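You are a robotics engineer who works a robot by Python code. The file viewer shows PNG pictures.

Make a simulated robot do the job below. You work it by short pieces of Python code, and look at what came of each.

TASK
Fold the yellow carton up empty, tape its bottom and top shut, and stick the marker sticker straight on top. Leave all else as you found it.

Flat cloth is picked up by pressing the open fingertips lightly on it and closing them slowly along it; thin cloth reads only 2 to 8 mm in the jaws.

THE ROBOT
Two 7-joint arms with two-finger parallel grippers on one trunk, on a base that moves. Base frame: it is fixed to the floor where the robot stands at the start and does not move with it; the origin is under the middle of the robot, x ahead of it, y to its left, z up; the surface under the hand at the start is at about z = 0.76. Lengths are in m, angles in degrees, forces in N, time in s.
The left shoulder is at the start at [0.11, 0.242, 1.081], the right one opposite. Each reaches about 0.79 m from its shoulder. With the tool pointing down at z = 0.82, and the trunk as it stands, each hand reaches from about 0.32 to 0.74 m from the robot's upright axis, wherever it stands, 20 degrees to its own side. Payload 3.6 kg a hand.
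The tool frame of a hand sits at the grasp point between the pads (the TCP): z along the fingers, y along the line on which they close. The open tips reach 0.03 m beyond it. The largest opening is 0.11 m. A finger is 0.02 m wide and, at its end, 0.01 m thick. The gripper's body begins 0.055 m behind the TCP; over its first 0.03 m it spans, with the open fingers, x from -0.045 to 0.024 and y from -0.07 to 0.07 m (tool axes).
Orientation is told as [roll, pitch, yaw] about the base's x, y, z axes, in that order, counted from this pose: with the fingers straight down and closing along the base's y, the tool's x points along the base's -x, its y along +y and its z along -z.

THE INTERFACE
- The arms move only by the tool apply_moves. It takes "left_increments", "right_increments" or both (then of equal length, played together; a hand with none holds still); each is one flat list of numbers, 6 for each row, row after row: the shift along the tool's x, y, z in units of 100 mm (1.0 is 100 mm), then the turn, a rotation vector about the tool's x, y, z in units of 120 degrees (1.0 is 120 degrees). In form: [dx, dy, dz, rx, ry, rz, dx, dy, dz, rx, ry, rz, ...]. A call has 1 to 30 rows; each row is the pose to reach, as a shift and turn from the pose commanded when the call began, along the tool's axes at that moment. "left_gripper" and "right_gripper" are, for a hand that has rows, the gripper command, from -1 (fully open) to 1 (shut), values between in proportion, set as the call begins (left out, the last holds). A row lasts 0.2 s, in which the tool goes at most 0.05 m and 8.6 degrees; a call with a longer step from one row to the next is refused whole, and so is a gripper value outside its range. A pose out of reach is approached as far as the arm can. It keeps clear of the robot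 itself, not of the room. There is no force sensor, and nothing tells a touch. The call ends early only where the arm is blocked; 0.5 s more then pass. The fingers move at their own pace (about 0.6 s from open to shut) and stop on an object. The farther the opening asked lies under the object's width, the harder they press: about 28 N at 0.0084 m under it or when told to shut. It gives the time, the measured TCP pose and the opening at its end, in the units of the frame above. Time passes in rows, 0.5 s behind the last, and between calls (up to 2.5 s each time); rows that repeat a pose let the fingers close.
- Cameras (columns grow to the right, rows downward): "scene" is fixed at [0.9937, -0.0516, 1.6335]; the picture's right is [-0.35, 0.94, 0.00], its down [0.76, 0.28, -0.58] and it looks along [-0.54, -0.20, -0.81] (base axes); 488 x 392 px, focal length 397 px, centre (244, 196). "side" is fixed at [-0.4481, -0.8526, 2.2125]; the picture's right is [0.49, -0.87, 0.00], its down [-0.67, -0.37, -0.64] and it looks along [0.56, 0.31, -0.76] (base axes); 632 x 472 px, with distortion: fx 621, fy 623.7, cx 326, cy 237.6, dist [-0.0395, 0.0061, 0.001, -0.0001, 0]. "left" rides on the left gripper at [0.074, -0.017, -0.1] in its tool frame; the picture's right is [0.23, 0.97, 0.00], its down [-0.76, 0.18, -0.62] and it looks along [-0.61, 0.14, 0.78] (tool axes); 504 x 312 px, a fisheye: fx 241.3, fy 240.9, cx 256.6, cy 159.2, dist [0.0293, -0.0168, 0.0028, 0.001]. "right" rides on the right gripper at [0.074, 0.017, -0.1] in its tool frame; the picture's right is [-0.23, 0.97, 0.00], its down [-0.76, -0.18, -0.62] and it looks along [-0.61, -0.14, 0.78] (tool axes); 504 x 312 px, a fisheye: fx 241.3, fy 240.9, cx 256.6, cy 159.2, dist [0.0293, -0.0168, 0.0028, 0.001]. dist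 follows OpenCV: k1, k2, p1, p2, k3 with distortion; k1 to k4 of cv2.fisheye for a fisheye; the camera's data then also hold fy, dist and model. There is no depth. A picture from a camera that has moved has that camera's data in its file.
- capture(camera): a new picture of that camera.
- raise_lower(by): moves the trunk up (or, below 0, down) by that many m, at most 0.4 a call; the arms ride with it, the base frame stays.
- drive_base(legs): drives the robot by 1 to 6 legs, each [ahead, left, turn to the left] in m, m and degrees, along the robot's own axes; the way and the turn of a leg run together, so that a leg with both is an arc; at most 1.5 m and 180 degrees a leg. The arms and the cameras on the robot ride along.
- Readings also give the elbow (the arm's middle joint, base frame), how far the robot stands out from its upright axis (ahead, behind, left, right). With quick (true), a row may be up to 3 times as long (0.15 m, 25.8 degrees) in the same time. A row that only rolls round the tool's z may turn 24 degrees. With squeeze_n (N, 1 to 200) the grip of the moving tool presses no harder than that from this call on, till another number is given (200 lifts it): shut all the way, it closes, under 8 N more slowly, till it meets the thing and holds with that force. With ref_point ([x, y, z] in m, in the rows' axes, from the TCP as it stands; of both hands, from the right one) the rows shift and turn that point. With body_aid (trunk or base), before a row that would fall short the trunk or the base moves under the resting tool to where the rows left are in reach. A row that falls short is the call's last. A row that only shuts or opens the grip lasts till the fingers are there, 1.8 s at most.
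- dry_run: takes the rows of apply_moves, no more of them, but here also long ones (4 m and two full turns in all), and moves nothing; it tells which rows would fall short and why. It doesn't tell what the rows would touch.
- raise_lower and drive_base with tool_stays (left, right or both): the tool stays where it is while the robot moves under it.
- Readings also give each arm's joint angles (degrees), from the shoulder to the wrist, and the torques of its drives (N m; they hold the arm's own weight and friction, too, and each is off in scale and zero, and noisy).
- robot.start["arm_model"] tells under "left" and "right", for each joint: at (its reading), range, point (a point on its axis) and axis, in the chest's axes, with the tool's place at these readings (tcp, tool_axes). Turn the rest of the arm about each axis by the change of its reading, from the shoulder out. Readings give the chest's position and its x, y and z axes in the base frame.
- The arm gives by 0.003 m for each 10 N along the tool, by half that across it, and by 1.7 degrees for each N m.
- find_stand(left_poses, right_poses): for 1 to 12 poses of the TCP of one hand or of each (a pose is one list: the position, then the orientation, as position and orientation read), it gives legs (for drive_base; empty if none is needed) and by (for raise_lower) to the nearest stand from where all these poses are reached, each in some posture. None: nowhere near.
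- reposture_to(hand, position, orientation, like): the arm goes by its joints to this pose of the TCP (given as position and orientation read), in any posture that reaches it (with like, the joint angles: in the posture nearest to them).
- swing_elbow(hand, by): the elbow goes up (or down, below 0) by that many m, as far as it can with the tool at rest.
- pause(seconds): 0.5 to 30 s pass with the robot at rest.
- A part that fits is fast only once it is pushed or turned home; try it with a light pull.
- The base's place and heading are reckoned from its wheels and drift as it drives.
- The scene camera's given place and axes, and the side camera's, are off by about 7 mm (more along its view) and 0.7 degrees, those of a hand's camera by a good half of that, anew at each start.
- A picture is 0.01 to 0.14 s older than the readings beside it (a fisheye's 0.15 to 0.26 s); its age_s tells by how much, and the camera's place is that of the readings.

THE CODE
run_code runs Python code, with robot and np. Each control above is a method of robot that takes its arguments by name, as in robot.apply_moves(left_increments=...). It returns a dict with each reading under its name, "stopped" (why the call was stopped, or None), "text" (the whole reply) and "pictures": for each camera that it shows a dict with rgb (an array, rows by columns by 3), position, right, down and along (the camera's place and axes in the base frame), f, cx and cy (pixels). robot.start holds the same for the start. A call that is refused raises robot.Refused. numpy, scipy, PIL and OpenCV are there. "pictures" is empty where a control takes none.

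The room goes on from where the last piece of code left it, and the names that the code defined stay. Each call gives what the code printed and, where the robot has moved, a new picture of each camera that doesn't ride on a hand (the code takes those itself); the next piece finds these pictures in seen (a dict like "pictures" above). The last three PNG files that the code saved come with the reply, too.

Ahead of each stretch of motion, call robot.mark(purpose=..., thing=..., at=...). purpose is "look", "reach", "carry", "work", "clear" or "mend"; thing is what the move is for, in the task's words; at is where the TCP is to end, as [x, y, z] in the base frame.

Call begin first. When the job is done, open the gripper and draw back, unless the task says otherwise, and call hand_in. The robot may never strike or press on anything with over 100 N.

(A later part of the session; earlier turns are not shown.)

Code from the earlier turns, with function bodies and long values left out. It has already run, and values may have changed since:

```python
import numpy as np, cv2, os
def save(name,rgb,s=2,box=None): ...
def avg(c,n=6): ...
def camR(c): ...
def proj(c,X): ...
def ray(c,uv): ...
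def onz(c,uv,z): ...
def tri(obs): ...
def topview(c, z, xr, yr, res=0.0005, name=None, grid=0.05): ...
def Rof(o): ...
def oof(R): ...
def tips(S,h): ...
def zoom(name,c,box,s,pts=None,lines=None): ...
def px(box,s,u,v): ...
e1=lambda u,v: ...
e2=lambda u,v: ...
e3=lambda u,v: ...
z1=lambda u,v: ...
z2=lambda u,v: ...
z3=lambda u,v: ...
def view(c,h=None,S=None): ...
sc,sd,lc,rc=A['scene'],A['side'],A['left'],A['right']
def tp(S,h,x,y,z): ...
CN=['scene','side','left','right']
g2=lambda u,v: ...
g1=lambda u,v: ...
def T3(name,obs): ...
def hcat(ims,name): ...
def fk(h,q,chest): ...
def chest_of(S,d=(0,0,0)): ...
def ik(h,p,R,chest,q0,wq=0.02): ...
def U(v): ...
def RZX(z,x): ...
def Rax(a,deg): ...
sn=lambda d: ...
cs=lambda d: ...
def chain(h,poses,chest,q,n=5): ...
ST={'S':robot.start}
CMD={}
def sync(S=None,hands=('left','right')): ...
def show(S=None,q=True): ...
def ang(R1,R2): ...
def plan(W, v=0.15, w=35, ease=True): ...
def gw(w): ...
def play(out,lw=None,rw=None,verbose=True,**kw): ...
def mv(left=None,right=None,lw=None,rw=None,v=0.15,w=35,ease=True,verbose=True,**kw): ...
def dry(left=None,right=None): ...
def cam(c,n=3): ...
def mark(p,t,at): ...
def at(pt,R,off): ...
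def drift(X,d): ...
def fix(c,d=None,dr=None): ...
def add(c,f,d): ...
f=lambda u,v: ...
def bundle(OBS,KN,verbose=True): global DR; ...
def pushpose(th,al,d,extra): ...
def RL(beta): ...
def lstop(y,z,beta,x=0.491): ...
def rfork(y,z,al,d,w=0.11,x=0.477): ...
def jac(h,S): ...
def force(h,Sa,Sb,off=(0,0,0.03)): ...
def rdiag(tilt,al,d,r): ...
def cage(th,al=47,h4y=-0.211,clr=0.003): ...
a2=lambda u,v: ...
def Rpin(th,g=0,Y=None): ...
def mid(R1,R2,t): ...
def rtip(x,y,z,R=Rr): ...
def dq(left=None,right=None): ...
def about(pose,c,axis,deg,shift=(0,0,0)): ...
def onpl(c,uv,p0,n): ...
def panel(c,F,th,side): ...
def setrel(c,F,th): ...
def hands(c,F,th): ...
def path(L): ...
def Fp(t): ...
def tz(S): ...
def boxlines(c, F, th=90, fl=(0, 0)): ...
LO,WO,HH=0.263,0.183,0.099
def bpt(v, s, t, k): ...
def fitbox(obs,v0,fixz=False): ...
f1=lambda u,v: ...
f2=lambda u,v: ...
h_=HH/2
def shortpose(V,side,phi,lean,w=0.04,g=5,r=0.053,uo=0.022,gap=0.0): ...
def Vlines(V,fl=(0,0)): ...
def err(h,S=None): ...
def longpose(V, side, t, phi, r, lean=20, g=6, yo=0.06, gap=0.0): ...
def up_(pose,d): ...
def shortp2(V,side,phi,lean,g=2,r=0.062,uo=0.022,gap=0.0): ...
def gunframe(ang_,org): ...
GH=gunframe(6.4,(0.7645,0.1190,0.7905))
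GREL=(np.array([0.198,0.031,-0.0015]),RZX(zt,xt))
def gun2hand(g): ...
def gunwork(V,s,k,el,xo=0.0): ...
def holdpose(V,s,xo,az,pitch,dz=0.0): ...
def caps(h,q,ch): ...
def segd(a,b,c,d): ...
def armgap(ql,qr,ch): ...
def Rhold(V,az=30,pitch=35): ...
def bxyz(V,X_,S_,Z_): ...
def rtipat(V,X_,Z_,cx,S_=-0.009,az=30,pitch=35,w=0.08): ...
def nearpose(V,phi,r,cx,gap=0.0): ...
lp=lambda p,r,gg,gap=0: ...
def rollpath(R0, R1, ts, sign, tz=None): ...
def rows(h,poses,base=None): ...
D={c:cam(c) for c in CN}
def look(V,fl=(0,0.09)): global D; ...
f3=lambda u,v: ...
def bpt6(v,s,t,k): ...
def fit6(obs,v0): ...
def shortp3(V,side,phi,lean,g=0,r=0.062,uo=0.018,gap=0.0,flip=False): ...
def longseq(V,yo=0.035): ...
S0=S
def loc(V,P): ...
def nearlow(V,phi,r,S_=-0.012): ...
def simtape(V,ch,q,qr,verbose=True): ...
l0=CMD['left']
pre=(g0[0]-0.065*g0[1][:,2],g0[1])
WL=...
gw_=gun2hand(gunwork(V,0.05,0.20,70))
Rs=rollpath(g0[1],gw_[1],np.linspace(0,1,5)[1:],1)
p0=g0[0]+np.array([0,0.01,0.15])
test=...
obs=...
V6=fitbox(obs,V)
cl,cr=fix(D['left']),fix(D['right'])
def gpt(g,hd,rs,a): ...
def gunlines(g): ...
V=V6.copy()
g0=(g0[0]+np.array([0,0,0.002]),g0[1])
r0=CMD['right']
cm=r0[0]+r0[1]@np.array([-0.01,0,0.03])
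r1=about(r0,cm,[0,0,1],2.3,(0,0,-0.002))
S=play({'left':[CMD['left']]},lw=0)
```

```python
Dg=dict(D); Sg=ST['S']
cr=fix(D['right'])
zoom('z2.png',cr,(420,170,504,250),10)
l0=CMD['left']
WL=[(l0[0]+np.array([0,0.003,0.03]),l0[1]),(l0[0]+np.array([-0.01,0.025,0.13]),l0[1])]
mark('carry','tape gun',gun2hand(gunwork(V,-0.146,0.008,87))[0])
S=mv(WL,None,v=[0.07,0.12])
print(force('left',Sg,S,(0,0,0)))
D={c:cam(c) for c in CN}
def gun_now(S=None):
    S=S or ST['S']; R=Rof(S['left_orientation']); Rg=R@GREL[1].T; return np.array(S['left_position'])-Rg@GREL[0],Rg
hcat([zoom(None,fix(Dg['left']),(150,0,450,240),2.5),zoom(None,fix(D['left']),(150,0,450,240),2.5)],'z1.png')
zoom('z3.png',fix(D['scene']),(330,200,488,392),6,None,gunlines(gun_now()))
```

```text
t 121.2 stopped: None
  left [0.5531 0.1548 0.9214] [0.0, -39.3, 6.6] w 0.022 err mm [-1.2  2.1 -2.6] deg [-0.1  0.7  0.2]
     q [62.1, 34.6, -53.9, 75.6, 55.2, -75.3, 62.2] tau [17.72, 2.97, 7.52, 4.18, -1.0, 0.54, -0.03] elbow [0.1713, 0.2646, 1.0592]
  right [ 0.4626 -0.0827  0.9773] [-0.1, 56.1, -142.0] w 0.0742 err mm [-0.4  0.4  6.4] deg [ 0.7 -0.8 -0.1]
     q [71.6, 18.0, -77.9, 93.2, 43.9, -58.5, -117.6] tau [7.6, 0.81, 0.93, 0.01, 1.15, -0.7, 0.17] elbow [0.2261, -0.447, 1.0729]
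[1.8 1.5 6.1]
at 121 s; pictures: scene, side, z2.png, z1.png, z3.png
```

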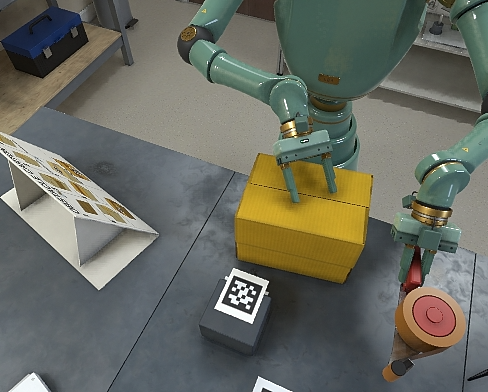

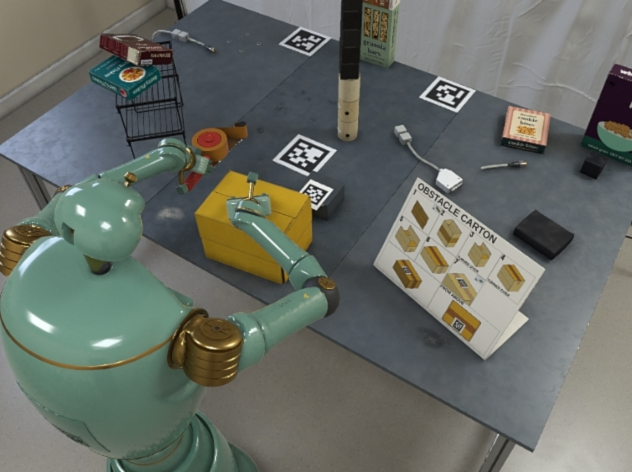

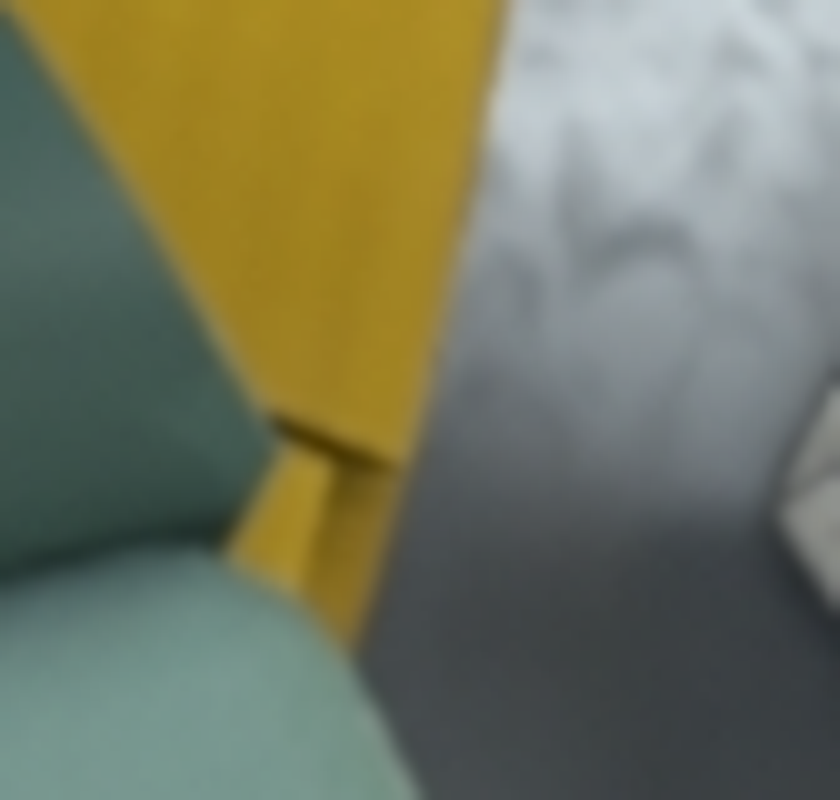

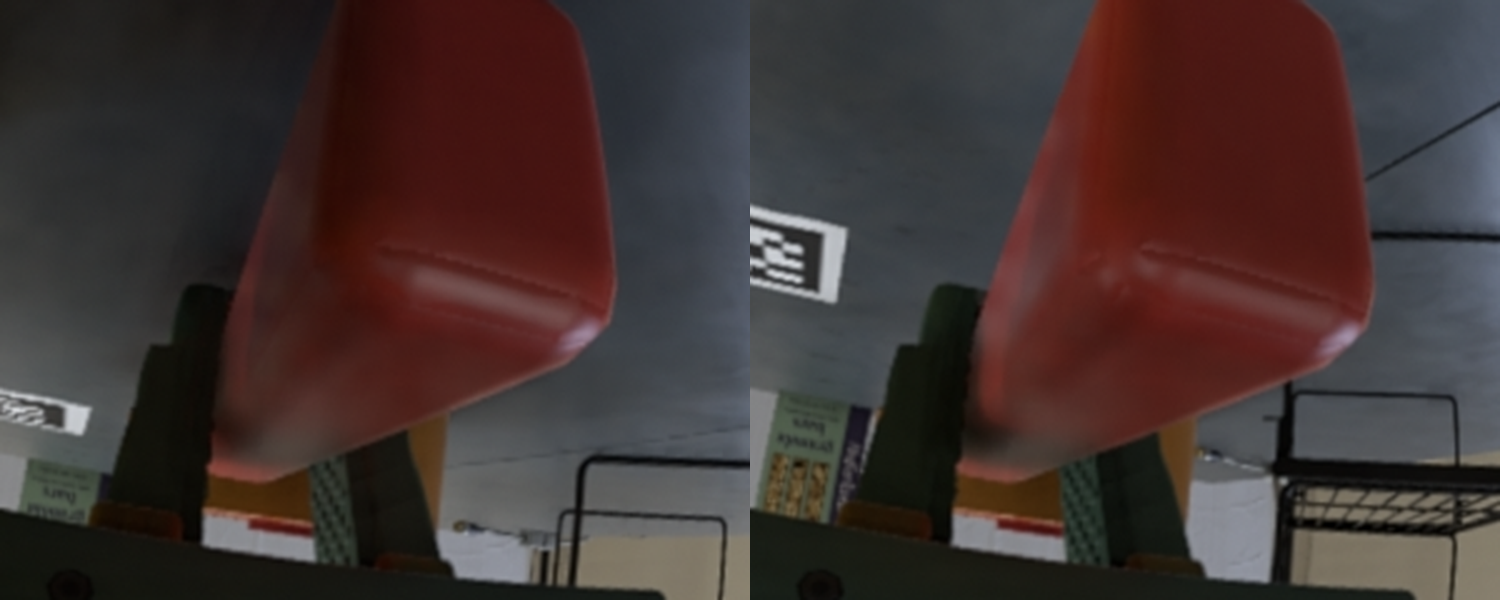

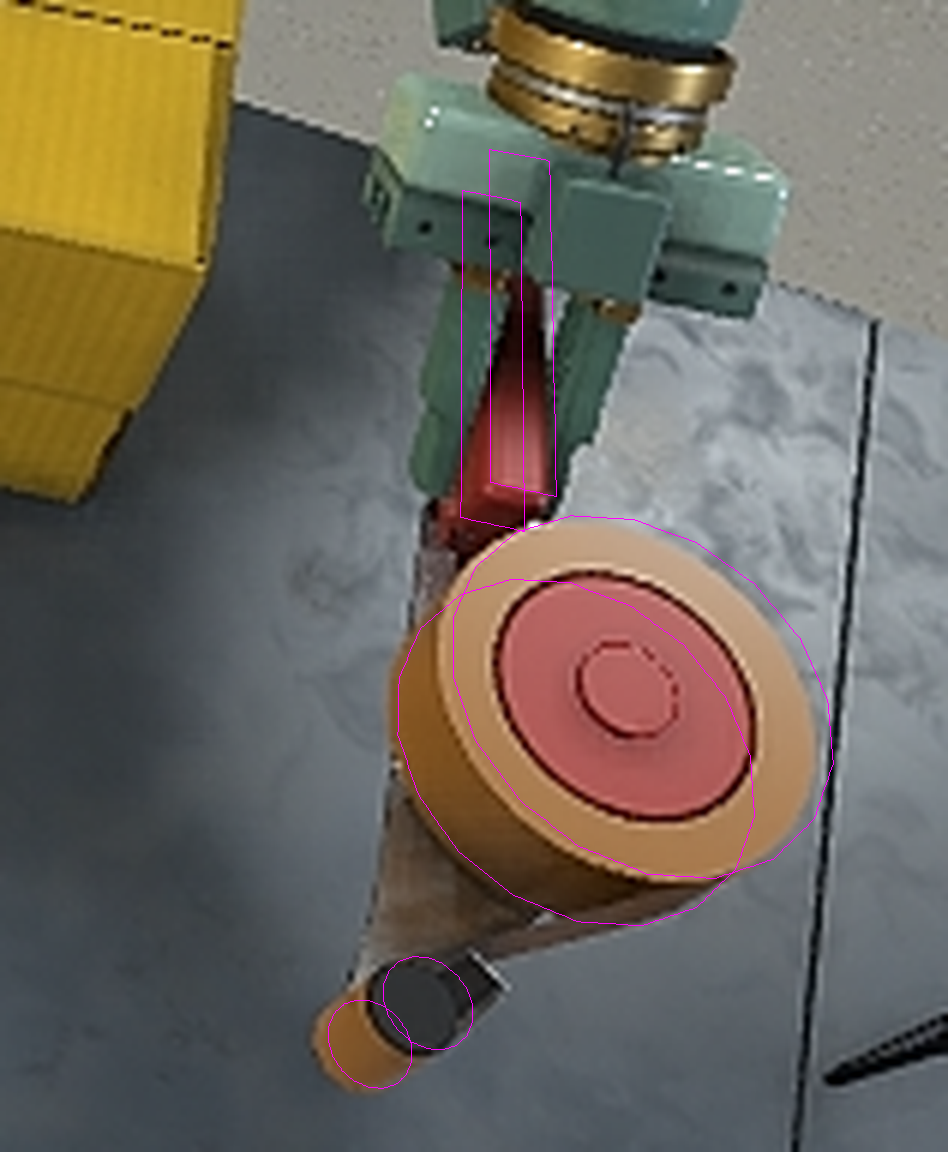

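```python
def gunpts(g):
    P=[]
    for a in (-0.031,0.031):
        P+=[gpt(g,0.103+0.054*cs(t),0.059+0.054*sn(t),a) for t in range(0,360,20)]
        P+=[gpt(g,0.012*cs(t),0.012*sn(t),a) for t in range(0,360,60)]+[gpt(g,0.0104,0.0238,a)]
    P+=[gpt(g,0.103+0.054*cs(t),0.059+0.054*sn(t),0) for t in range(0,360,20)]+[gpt(g,0.103,0.059,-0.036)]
    P+=[gpt(g,hd,0.031+d,a) for hd in np.linspace(0.166,0.292,6) for d in (-0.011,0.011) for a in (-0.014,0.014)]
    P+=[gpt(g,hd,-0.008+hd*0.12,0.03) for hd in np.linspace(0,0.166,6)]
    return np.array(P)
def pseg(P,a,b):
    d=b-a; t=np.clip((P-a)@d/(d@d),0,1); return np.linalg.norm(P-(a+t[:,None]*d),axis=1)
def rcaps(q,ch,w):
    C=[c for c in caps('right',q,ch) if c[0]!='fing']; p,R,_=fk('right',q,ch)
    return C+[('f%d'%s,p+R@np.array([0,s*(w/2+0.007),-0.055]),p+R@np.array([0,s*(w/2+0.005),0.022]),0.012) for s in (-1,1)]
def hand2gun(p,R): Rg=R@GREL[1].T; return p-Rg@GREL[0],Rg
def boxdist(V,P,zlo=-0.19):
    Q=np.array([loc(V,p) for p in P]); d=np.maximum(np.maximum(np.abs(Q[:,:2])-np.array([WO/2,LO/2]),0),0); dz=np.maximum(Q[:,2]-0.003,0)
    return np.sqrt((d**2).sum(1)+dz**2).min()
def checkpath(out,V,step=2):
    S=ST['S']; ch=chest_of(S); q=np.array(S['left_joint angles']); qr=np.array(S['right_joint angles']); C=rcaps(qr,ch,S['right_width'])
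    for i,(p,R) in enumerate(out):
        q,e,ea=ik('left',p,R,ch,q)
        if i%step and i!=len(out)-1: continue
        P=gunpts(hand2gun(p,R)); gr=min((round(float(pseg(P,a,b).min()-r),3),n) for n,a,b,r in C)
        ag=armgap(q,qr,ch)[0]
        print(i,np.round(p,3),'q',np.round(q).astype(int),'e',round(e,1),'gun-right',gr,'arm',float(ag[0]),ag[1:],'box',round(boxdist(V,P),3),'maxy',round(P[:,1].max(),2),'minz',round(P[:,2].min(),3))
l0=CMD['left']
gA=gun2hand(gunwork(V,0.13,0.135,87,0.055))
ts=[0.2,0.4,0.6,0.8,1.0]; Rs=rollpath(l0[1],gA[1],ts,1)
Ps=[np.array(x) for x in ((0.54,0.19,1.03),(0.53,0.20,1.12),(0.52,0.18,1.18),(0.515,0.12,1.22))]+[gA[0]]
WL=list(zip(Ps,Rs))+[gun2hand(gunwork(V,*a)) for a in ((0.0,0.135,87,0.055),(-0.11,0.115,87,0.03),(-0.158,0.085,87,0.005),(-0.162,0.03,87,0.0))]
out=plan({'left':WL},0.17,38)
checkpath(out['left'],V); print(len(out['left']))
print(dq(WL))
```

```text
0 [0.553 0.158 0.936] q [ 63  36 -54  77  56 -76  59] e 0.0 gun-right (0.167, 'f-1') arm 0.132 ('body', 'fing') box 0.094 maxy 0.25 minz 0.902
2 [0.546 0.177 0.981] q [ 67  41 -55  82  62 -80  46] e 0.0 gun-right (0.201, 'f-1') arm 0.159 ('body', 'fing') box 0.11 maxy 0.25 minz 0.939
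4 [0.541 0.189 1.024] q [ 71  44 -56  86  67 -84  32] e 0.0 gun-right (0.226, 'f-1') arm 0.187 ('body', 'fing') box 0.119 maxy 0.24 minz 0.968
6 [0.536 0.195 1.064] q [ 76  46 -56  88  72 -87  18] e 0.0 gun-right (0.225, 'f-1') arm 0.204 ('body', 'body') box 0.124 maxy 0.26 minz 0.991
8 [0.532 0.199 1.102] q [ 80  47 -56  89  76 -91   4] e 0.0 gun-right (0.214, 'f1') arm 0.223 ('body', 'body') box 0.124 maxy 0.27 minz 1.007
10 [0.528 0.199 1.133] q [ 84  48 -56  90  79 -94 -10] e 0.0 gun-right (0.185, 'f1') arm 0.241 ('body', 'body') box 0.108 maxy 0.28 minz 1.015
12 [0.524 0.191 1.159] q [ 87  48 -57  91  82 -97 -23] e 0.0 gun-right (0.156, 'f-1') arm 0.249 ('body', 'cam') box 0.09 maxy 0.27 minz 1.017
14 [0.52  0.18  1.181] q [ 90  47 -57  92  84 -99 -35] e 0.0 gun-right (0.128, 'f-1') arm 0.254 ('body', 'cam') box 0.074 maxy 0.26 minz 1.017
16 [0.517 0.16  1.2  ] q [  93   45  -58   92   85 -102  -46] e 0.0 gun-right (0.108, 'f-1') arm 0.247 ('wrist', 'cam') box 0.067 maxy 0.23 minz 1.017
18 [0.515 0.132 1.216] q [  95   42  -60   93   86 -105  -57] e 0.0 gun-right (0.094, 'f-1') arm 0.227 ('body', 'cam') box 0.066 maxy 0.2 minz 1.018
20 [0.515 0.1   1.226] q [  97   38  -62   93   86 -107  -67] e 0.0 gun-right (0.089, 'f-1') arm 0.202 ('body', 'cam') box 0.064 maxy 0.15 minz 1.017
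22 [0.516 0.063 1.233] q [  99   33  -64   92   85 -109  -77] e 0.0 gun-right (0.089, 'cam') arm 0.174 ('body', 'cam') box 0.067 maxy 0.1 minz 1.02
24 [0.517 0.016 1.235] q [ 101   27  -66   89   84 -110  -84] e 0.0 gun-right (0.062, 'cam') arm 0.146 ('body', 'cam') box 0.071 maxy 0.05 minz 1.024
26 [ 0.526 -0.05   1.235] q [ 103   16  -68   81   82 -110  -81] e 0.0 gun-right (0.057, 'cam') arm 0.131 ('body', 'cam') box 0.071 maxy -0.02 minz 1.024
28 [ 0.53  -0.119  1.235] q [ 105    5  -70   70   79 -109  -80] e 0.0 gun-right (0.035, 'f1') arm 0.125 ('fing', 'cam') box 0.07 maxy -0.08 minz 1.023
30 [ 0.523 -0.185  1.224] q [ 106   -6  -72   60   76 -107  -79] e 0.0 gun-right (0.02, 'body') arm 0.117 ('body', 'cam') box 0.059 maxy -0.15 minz 1.012
32 [ 0.506 -0.249  1.202] q [ 106  -17  -74   50   73 -104  -77] e 0.0 gun-right (0.042, 'body') arm 0.118 ('body', 'wrist') box 0.039 maxy -0.21 minz 0.99
34 [ 0.494 -0.269  1.15 ] q [ 101  -19  -78   53   70 -103  -72] e 0.0 gun-right (0.068, 'body') arm 0.075 ('body', 'wrist') box 0.02 maxy -0.23 minz 0.939
35 [ 0.493 -0.269  1.13 ] q [  99  -18  -80   54   69 -102  -71] e 0.0 gun-right (0.066, 'body') arm 0.061 ('body', 'wrist') box 0.02 maxy -0.23 minz 0.919
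36
every row is in reach
at 121 s; pictures: scene, side
```

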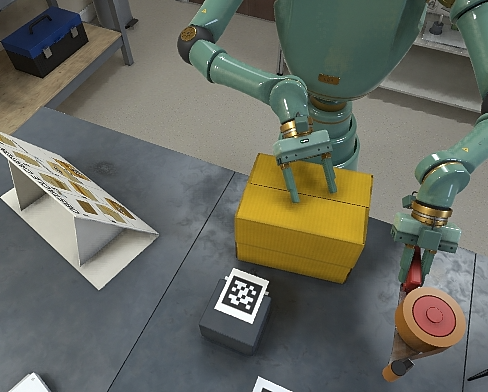

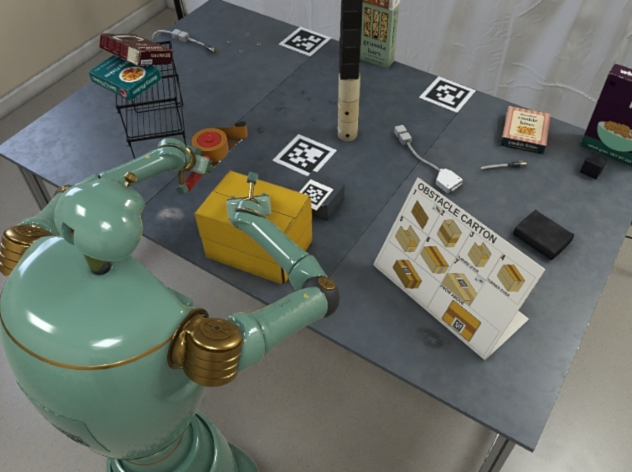

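```python
gA=gun2hand(gunwork(V,0.13,0.135,87,0.06))
WL=list(zip(Ps[:-1]+[gA[0]],Rs))+[gun2hand(gunwork(V,*a)) for a in ((0.0,0.135,87,0.062),(-0.11,0.115,87,0.045),(-0.16,0.08,87,0.008),(-0.163,0.012,87,0.0))]
t=dq(WL); print(t)
if 'every row' in t:
    S=mv(WL,None,v=[0.17]*5+[0.2,0.18,0.13,0.09],w=38)
    D={c:cam(c) for c in CN}
    g=gun_now()
    zoom('z1.png',fix(D['scene']),(150,60,330,270),6,None,gunlines(g)+Vlines(V,(0,0.09)))
    zoom('z3.png',fix(D['side']),(230,130,390,300),6,None,gunlines(g)+Vlines(V,(0,0.09)))
    hcat([zoom(None,fix(D['left']),(0,0,504,312),1.6),zoom(None,fix(D['right']),(0,0,504,312),1.6,None,gunlines(g))],'z2.png')
```

```text
every row is in reach
t 129.9 stopped: None
  left [ 0.4918 -0.269   1.1101] [4.5, 49.8, -170.4] w 0.022 err mm [-1.6  1.4 -2.3] deg [0.1 0.1 0. ]
     q [96.9, -17.6, -81.3, 55.7, 67.3, -101.0, -69.3] tau [16.99, 0.68, 6.03, 1.16, -1.26, -0.3, 0.17] elbow [0.2357, -0.0143, 1.1996]
  right [ 0.4627 -0.0833  0.9773] [-0.1, 56.1, -142.1] w 0.0741 err mm [-0.3 -0.2  6.4] deg [ 0.7 -0.8 -0.2]
     q [71.9, 18.1, -77.9, 93.5, 44.2, -58.9, -117.5] tau [7.85, 0.79, 0.97, -0.09, 1.16, -0.65, 0.15] elbow [0.2301, -0.4459, 1.0737]
at 130 s; pictures: scene, side, z1.png, z3.png, z2.png
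```

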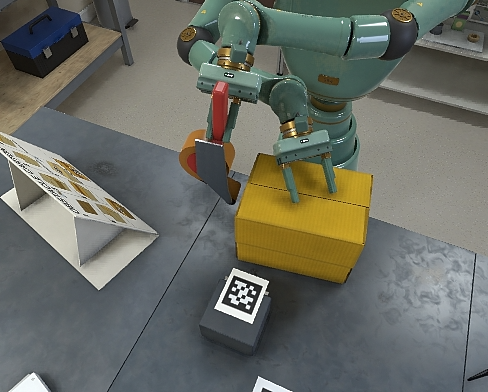

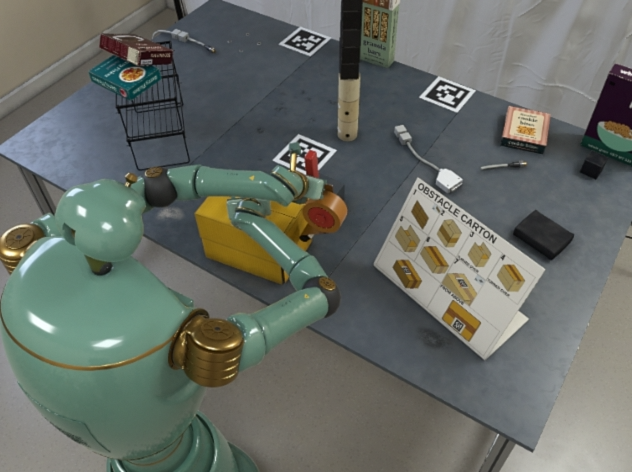

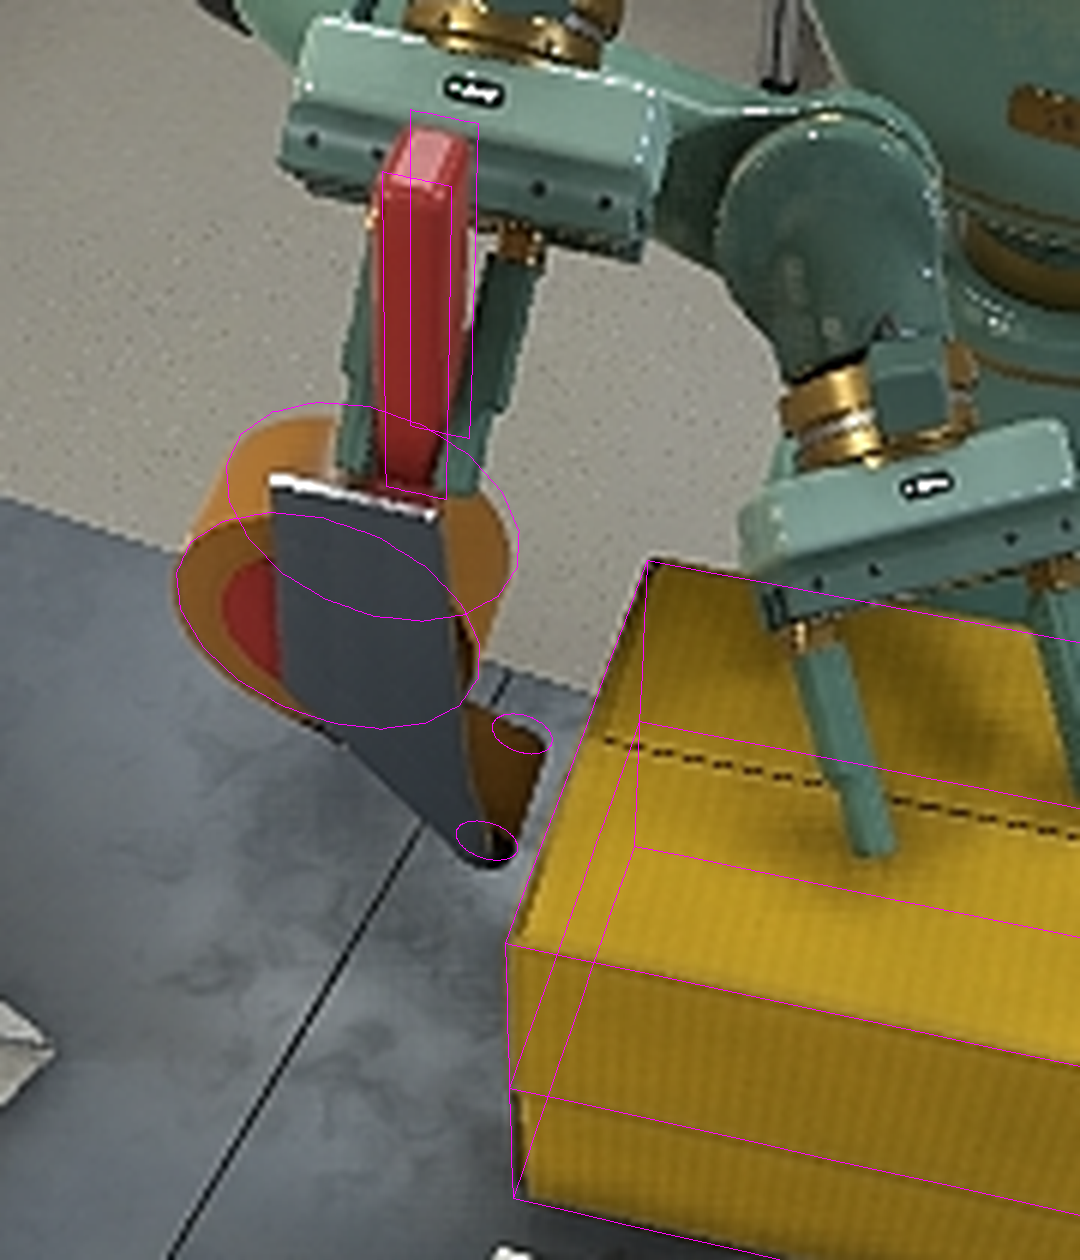

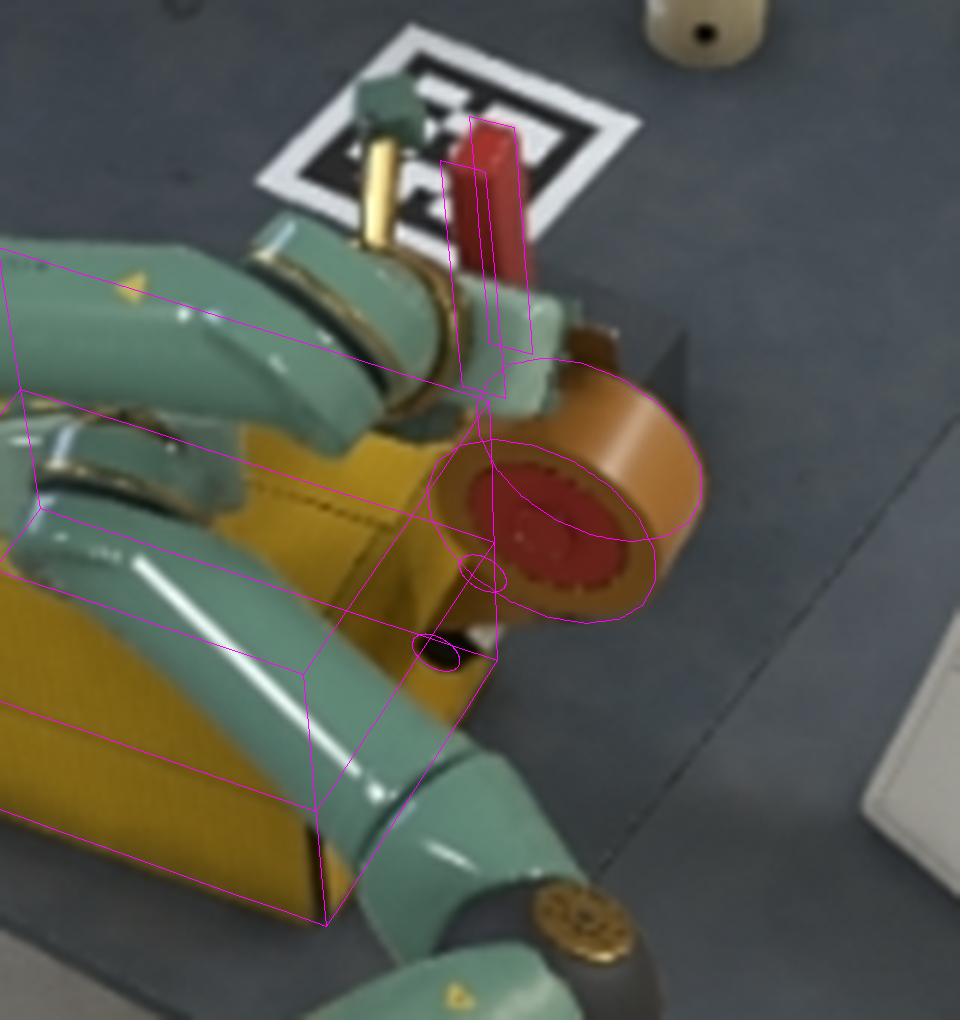

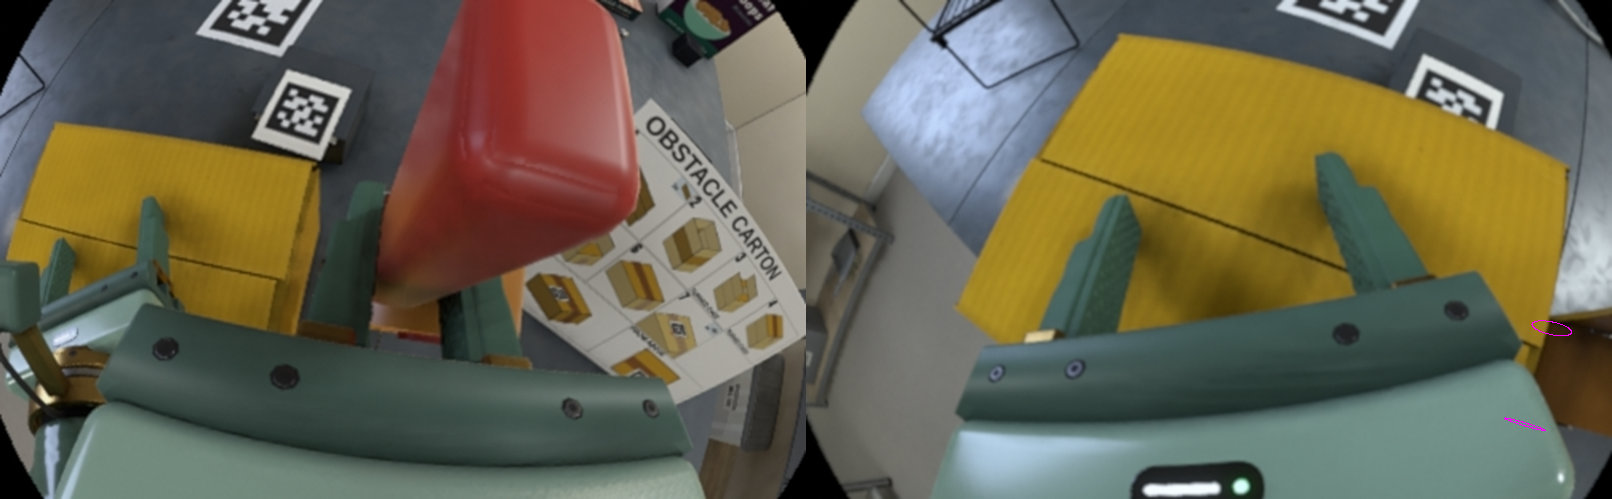

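```python
XO=-0.002
def gw2(s,k,el,xo=None): return gun2hand(gunwork(V,s,k,el,XO if xo is None else xo))
def roller(S=None):
    g=gun_now(S); q=loc(V,g[0]); return np.round([q[0],q[1],q[2]+HH/2],4)
def glook(boxs=((150,60,330,270),(230,130,390,300)),lines=False):
    global D
    D={c:cam(c) for c in CN}; g=gun_now(); Ls=(gunlines(g)+Vlines(V,(0,0.09))) if lines else None
    zoom('z1.png',fix(D['scene']),boxs[0],6,None,Ls); zoom('z3.png',fix(D['side']),boxs[1],6,None,Ls)
    hcat([zoom(None,fix(D['left']),(0,0,504,312),1.8),zoom(None,fix(D['right']),(0,0,504,312),1.8)],'z2.png')
Sf=ST['S']
print(roller())
WL=[gw2(-0.150,0.007,87),gw2(-0.139,0.007,87)]
mark('work','tape gun on the bottom seam',gw2(0.14,0.007,40)[0])
S=mv(WL,None,v=[0.04,0.02])
RO=GREL[1].T@(-GREL[0])
print(roller(),force('left',Sf,S,RO))
glook()
```

```text
[-0.0018 -0.1611  0.0098]
t 131.5 stopped: None
  left [ 0.4884 -0.249   1.1045] [6.9, 49.6, -168.5] w 0.022 err mm [-0.4 -2.2 -2.9] deg [-1.5  0.   0.1]
     q [95.4, -11.6, -81.0, 65.0, 67.8, -103.7, -65.2] tau [16.85, 2.26, 6.15, 0.41, -1.58, -1.53, -0.41] elbow [0.2428, 0.014, 1.1939]
  right [ 0.4621 -0.0828  0.9784] [-0.1, 56.1, -142.1] w 0.0741 err mm [-0.9  0.3  7.5] deg [ 0.7 -0.8 -0.2]
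     q [71.9, 18.1, -77.9, 93.5, 44.1, -58.9, -117.5] tau [7.84, 0.76, 0.91, -0.11, 1.18, -0.69, 0.16] elbow [0.2301, -0.4459, 1.0737]
[-0.0033 -0.1463  0.0037] [-1.1  3.5  2.2]
at 131 s; pictures: scene, side, z1.png, z3.png, z2.png
```

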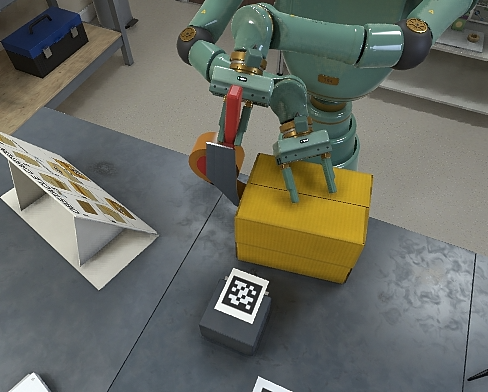

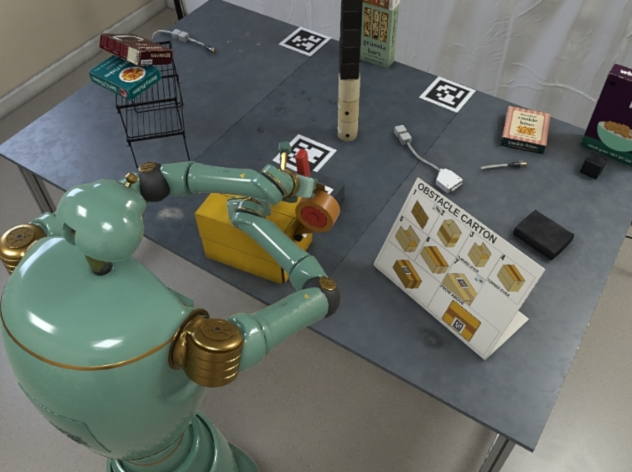

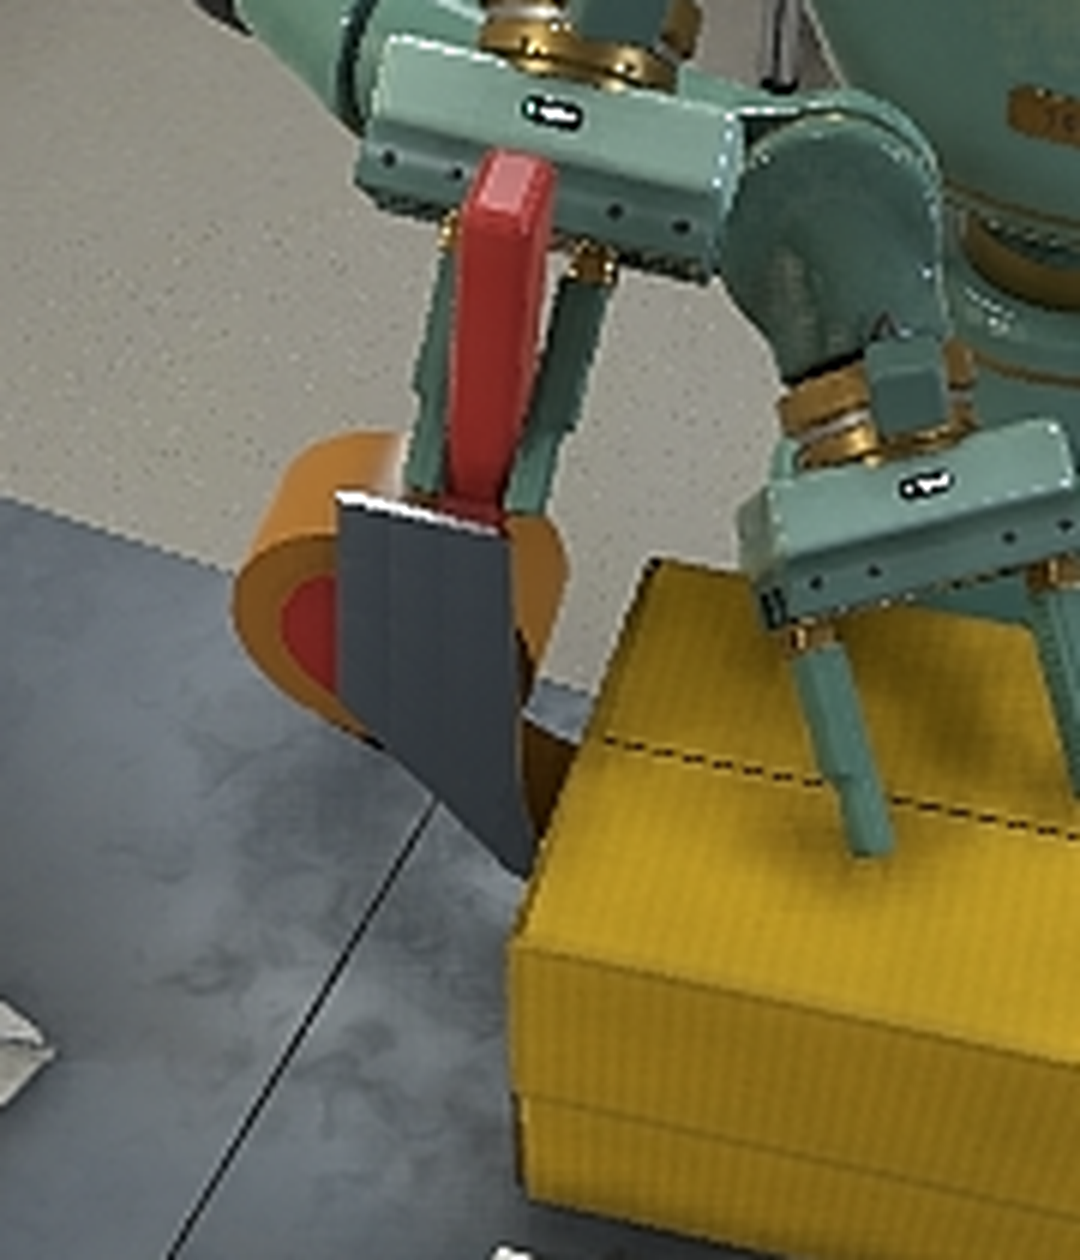

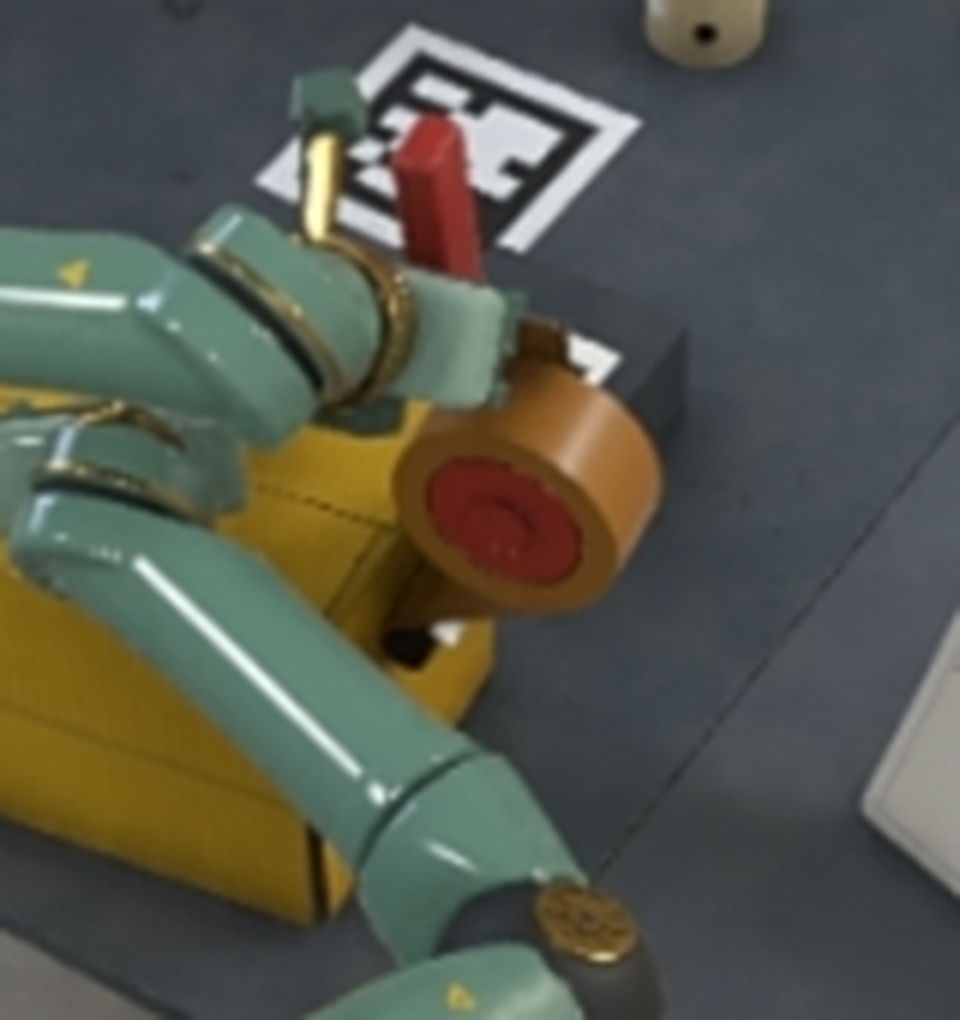

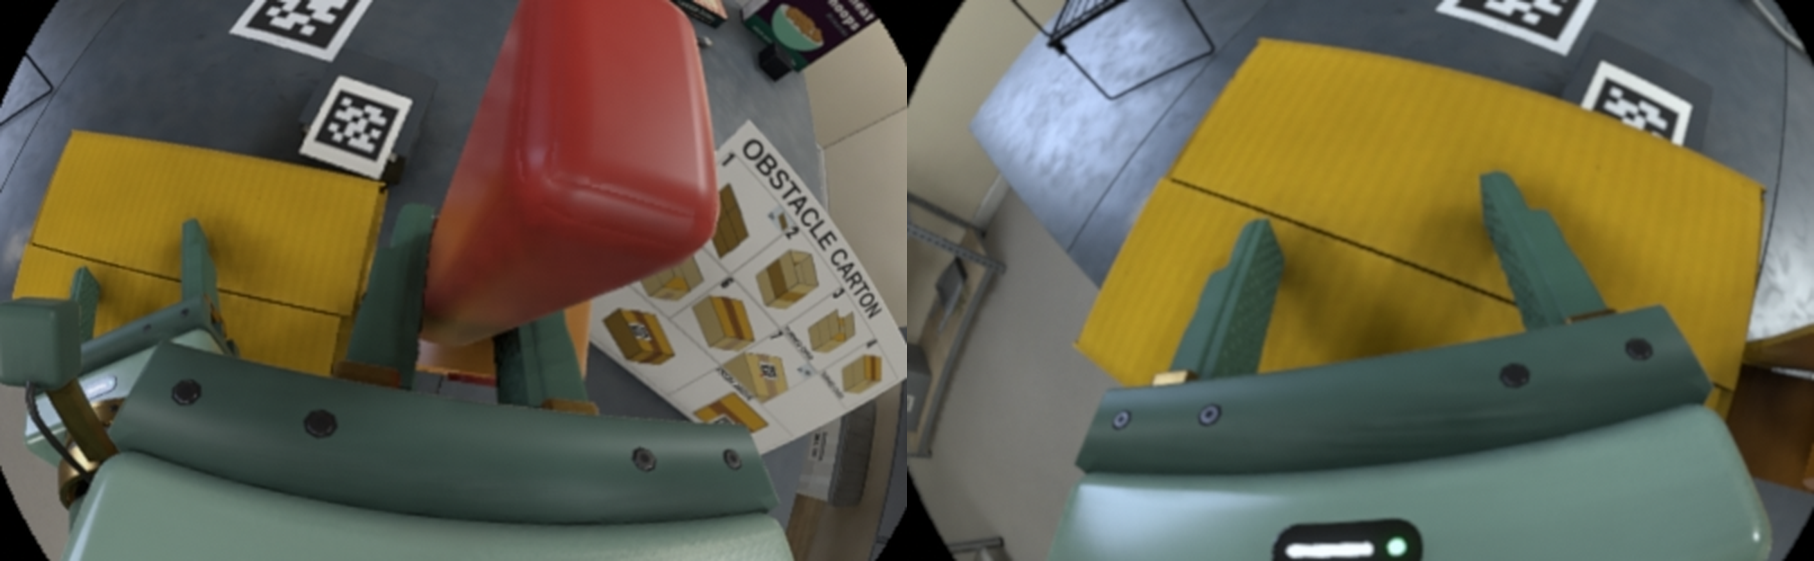

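```python
S=mv([gw2(-0.1385,0.046,87)],None,v=0.035)
print(roller(),force('left',Sf,S,RO))
glook(((200,130,290,250),(260,200,340,280)))
zoom('z3.png',fix(D['side']),(265,195,335,275),13)
```

```text
t 133.1 stopped: None
  left [ 0.4887 -0.2471  1.1439] [7.3, 49.4, -168.2] w 0.022 err mm [-0.1 -0.8 -2.5] deg [-1.8  0.2  0.1]
     q [98.9, -12.3, -77.5, 63.3, 71.1, -106.3, -67.1] tau [17.41, 3.23, 5.92, 0.12, -1.83, -1.61, -0.48] elbow [0.2447, 0.0132, 1.2114]
  right [ 0.4622 -0.0828  0.9784] [-0.1, 56.1, -142.1] w 0.0741 err mm [-0.8  0.3  7.5] deg [ 0.7 -0.8 -0.2]
     q [71.9, 18.1, -77.9, 93.5, 44.1, -58.9, -117.5] tau [7.96, 0.78, 0.95, 0.0, 1.2, -0.61, 0.14] elbow [0.2301, -0.4459, 1.0737]
[-0.0034 -0.1454  0.043 ] [-0.3  3.7  1.7]
at 133 s; pictures: scene, side, z1.png, z2.png, z3.png
```

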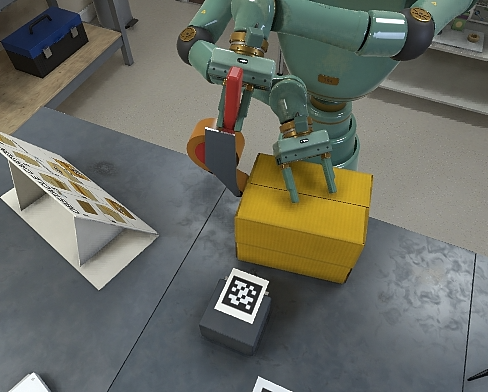

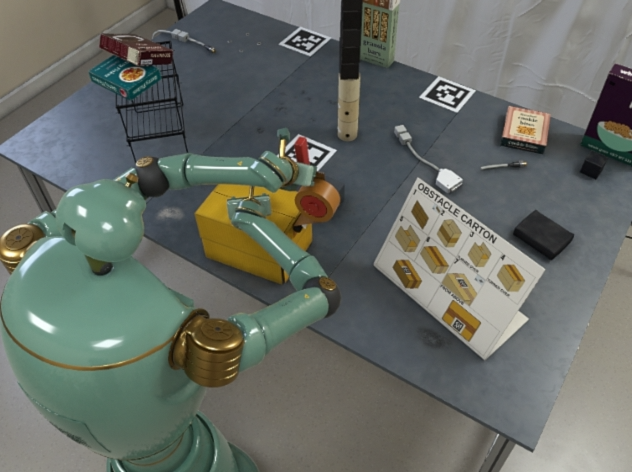

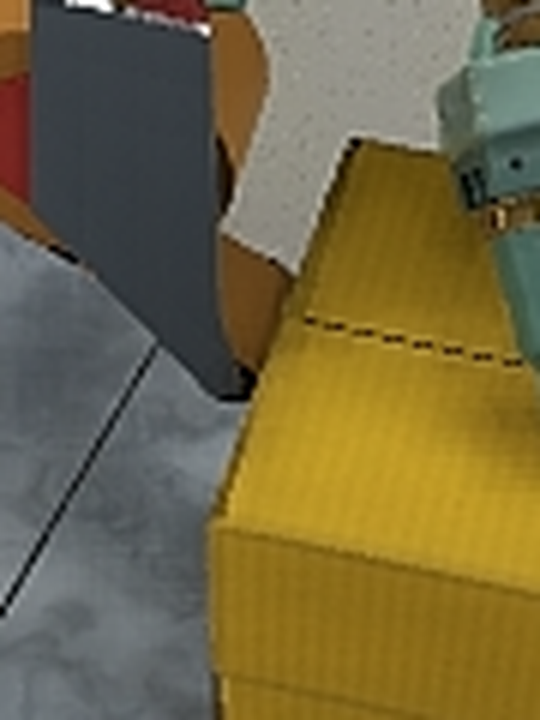

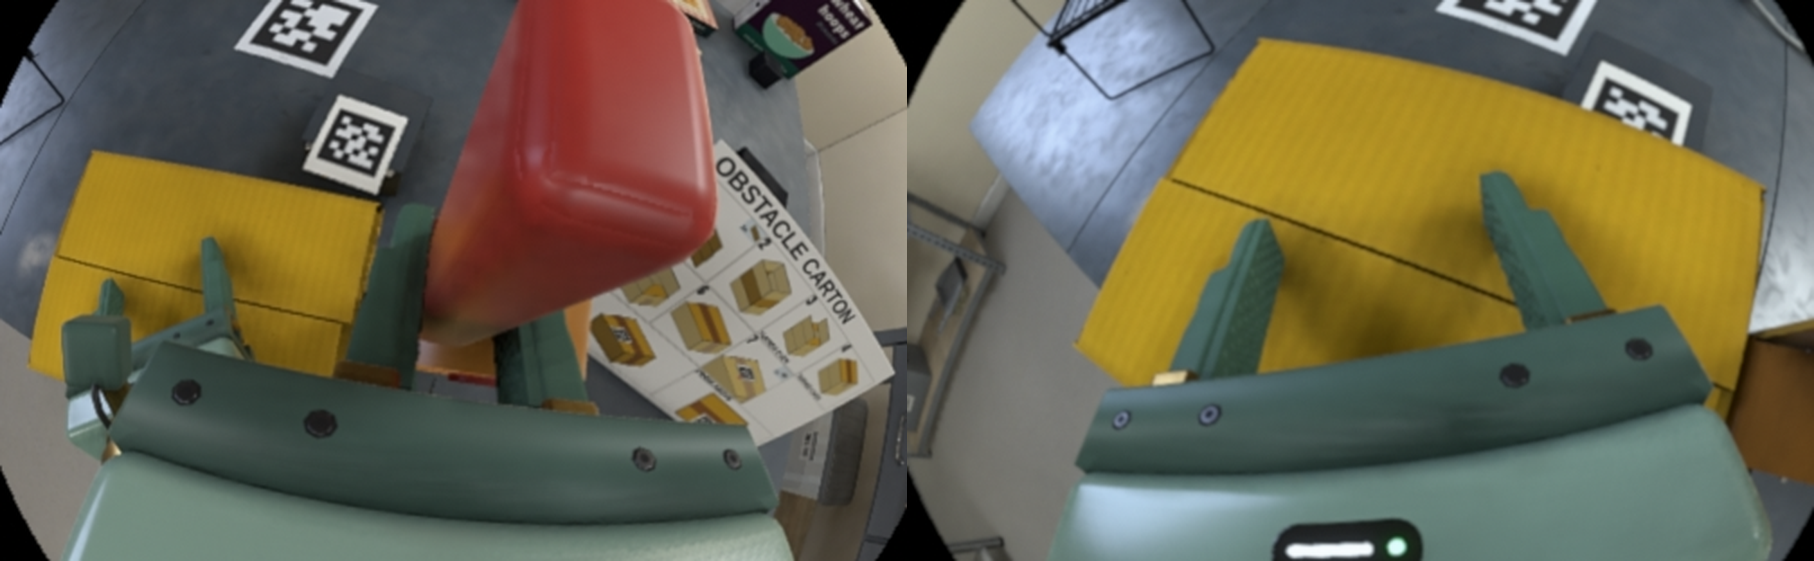

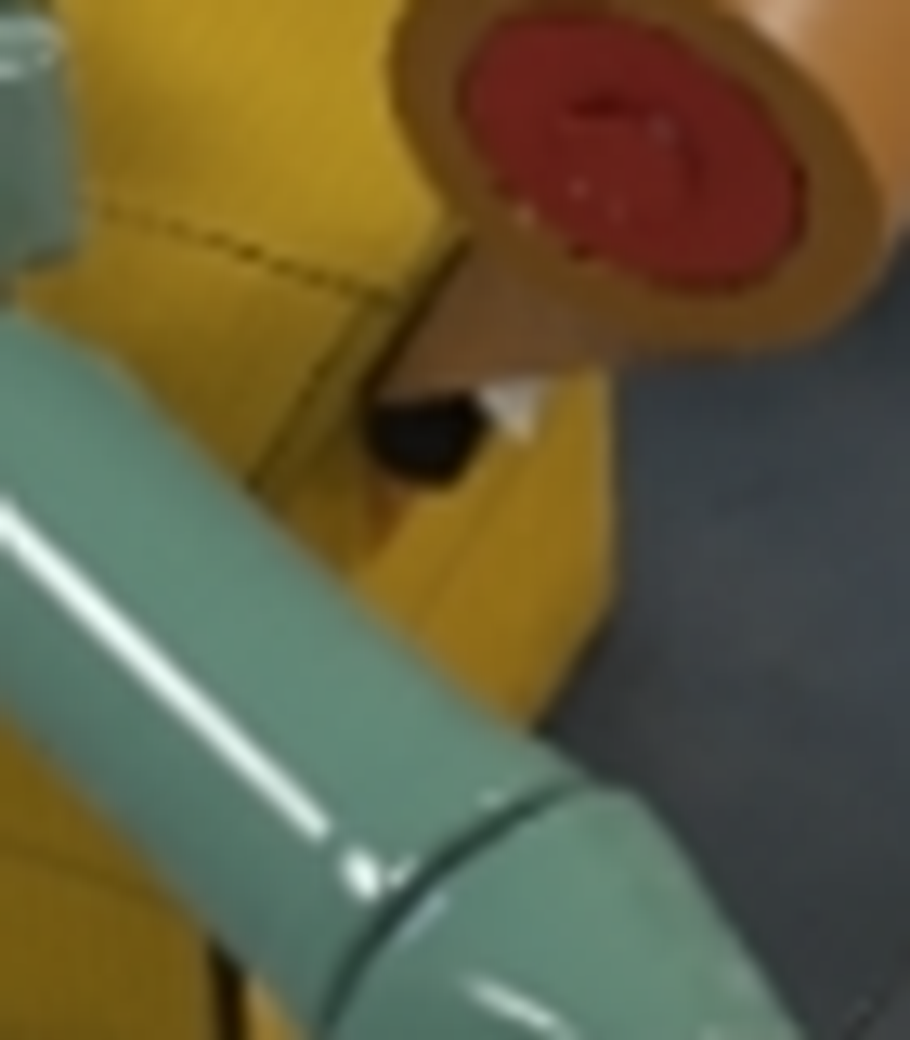

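```python
checkpath([gw2(s,0.065,87) for s in (-0.13,-0.11,-0.10,-0.09,-0.08,-0.07,-0.06)],V,1)
S=ST['S']
for nm,o in (('+y tip',(-0.01,0.042,0.03)),('-y tip',(-0.01,-0.042,0.03)),('+y base',(-0.01,0.052,-0.055)),('body front top +y',(0.024,0.058,-0.055)),('body front low +y',(-0.024,0.058,-0.055)),('cam',(0.09,0.03,-0.095))):
    print(nm,np.round(loc(V,tp(S,'right',*o)),3))
```

```text
0 [ 0.488 -0.238  1.165] q [ 101  -11  -76   65   74 -110  -68] e 0.0 gun-right (0.04, 'body') arm 0.075 ('body', 'wrist') box 0.001 maxy -0.2 minz 0.954
1 [ 0.486 -0.218  1.165] q [ 100   -7  -76   70   75 -112  -66] e 0.0 gun-right (0.022, 'body') arm 0.07 ('body', 'cam') box 0.001 maxy -0.18 minz 0.954
2 [ 0.485 -0.208  1.165] q [ 100   -5  -76   73   76 -113  -65] e 0.0 gun-right (0.013, 'body') arm 0.065 ('body', 'cam') box 0.001 maxy -0.17 minz 0.954
3 [ 0.484 -0.198  1.165] q [ 100   -3  -76   76   76 -114  -65] e 0.0 gun-right (0.005, 'body') arm 0.061 ('body', 'cam') box 0.001 maxy -0.16 minz 0.954
4 [ 0.482 -0.188  1.165] q [  99   -1  -76   78   77 -114  -64] e 0.0 gun-right (-0.003, 'body') arm 0.057 ('body', 'cam') box 0.001 maxy -0.15 minz 0.954
5 [ 0.481 -0.178  1.165] q [  99    1  -76   80   78 -115  -64] e 0.0 gun-right (-0.008, 'body') arm 0.054 ('body', 'cam') box 0.001 maxy -0.14 minz 0.954
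6 [ 0.48  -0.168  1.165] q [  99    3  -75   82   78 -115  -63] e 0.0 gun-right (-0.014, 'body') arm 0.052 ('body', 'cam') box 0.001 maxy -0.13 minz 0.954
+y tip [ 0.026 -0.019  0.003]
-y tip [-0.018  0.052  0.003]
+y base [-0.028 -0.065  0.05 ]
body front top +y [-0.009 -0.06   0.078]
body front low +y [-0.032 -0.074  0.039]
cam [-0.021 -0.034  0.156]
at 133 s; pictures: none, as the robot has not moved
```

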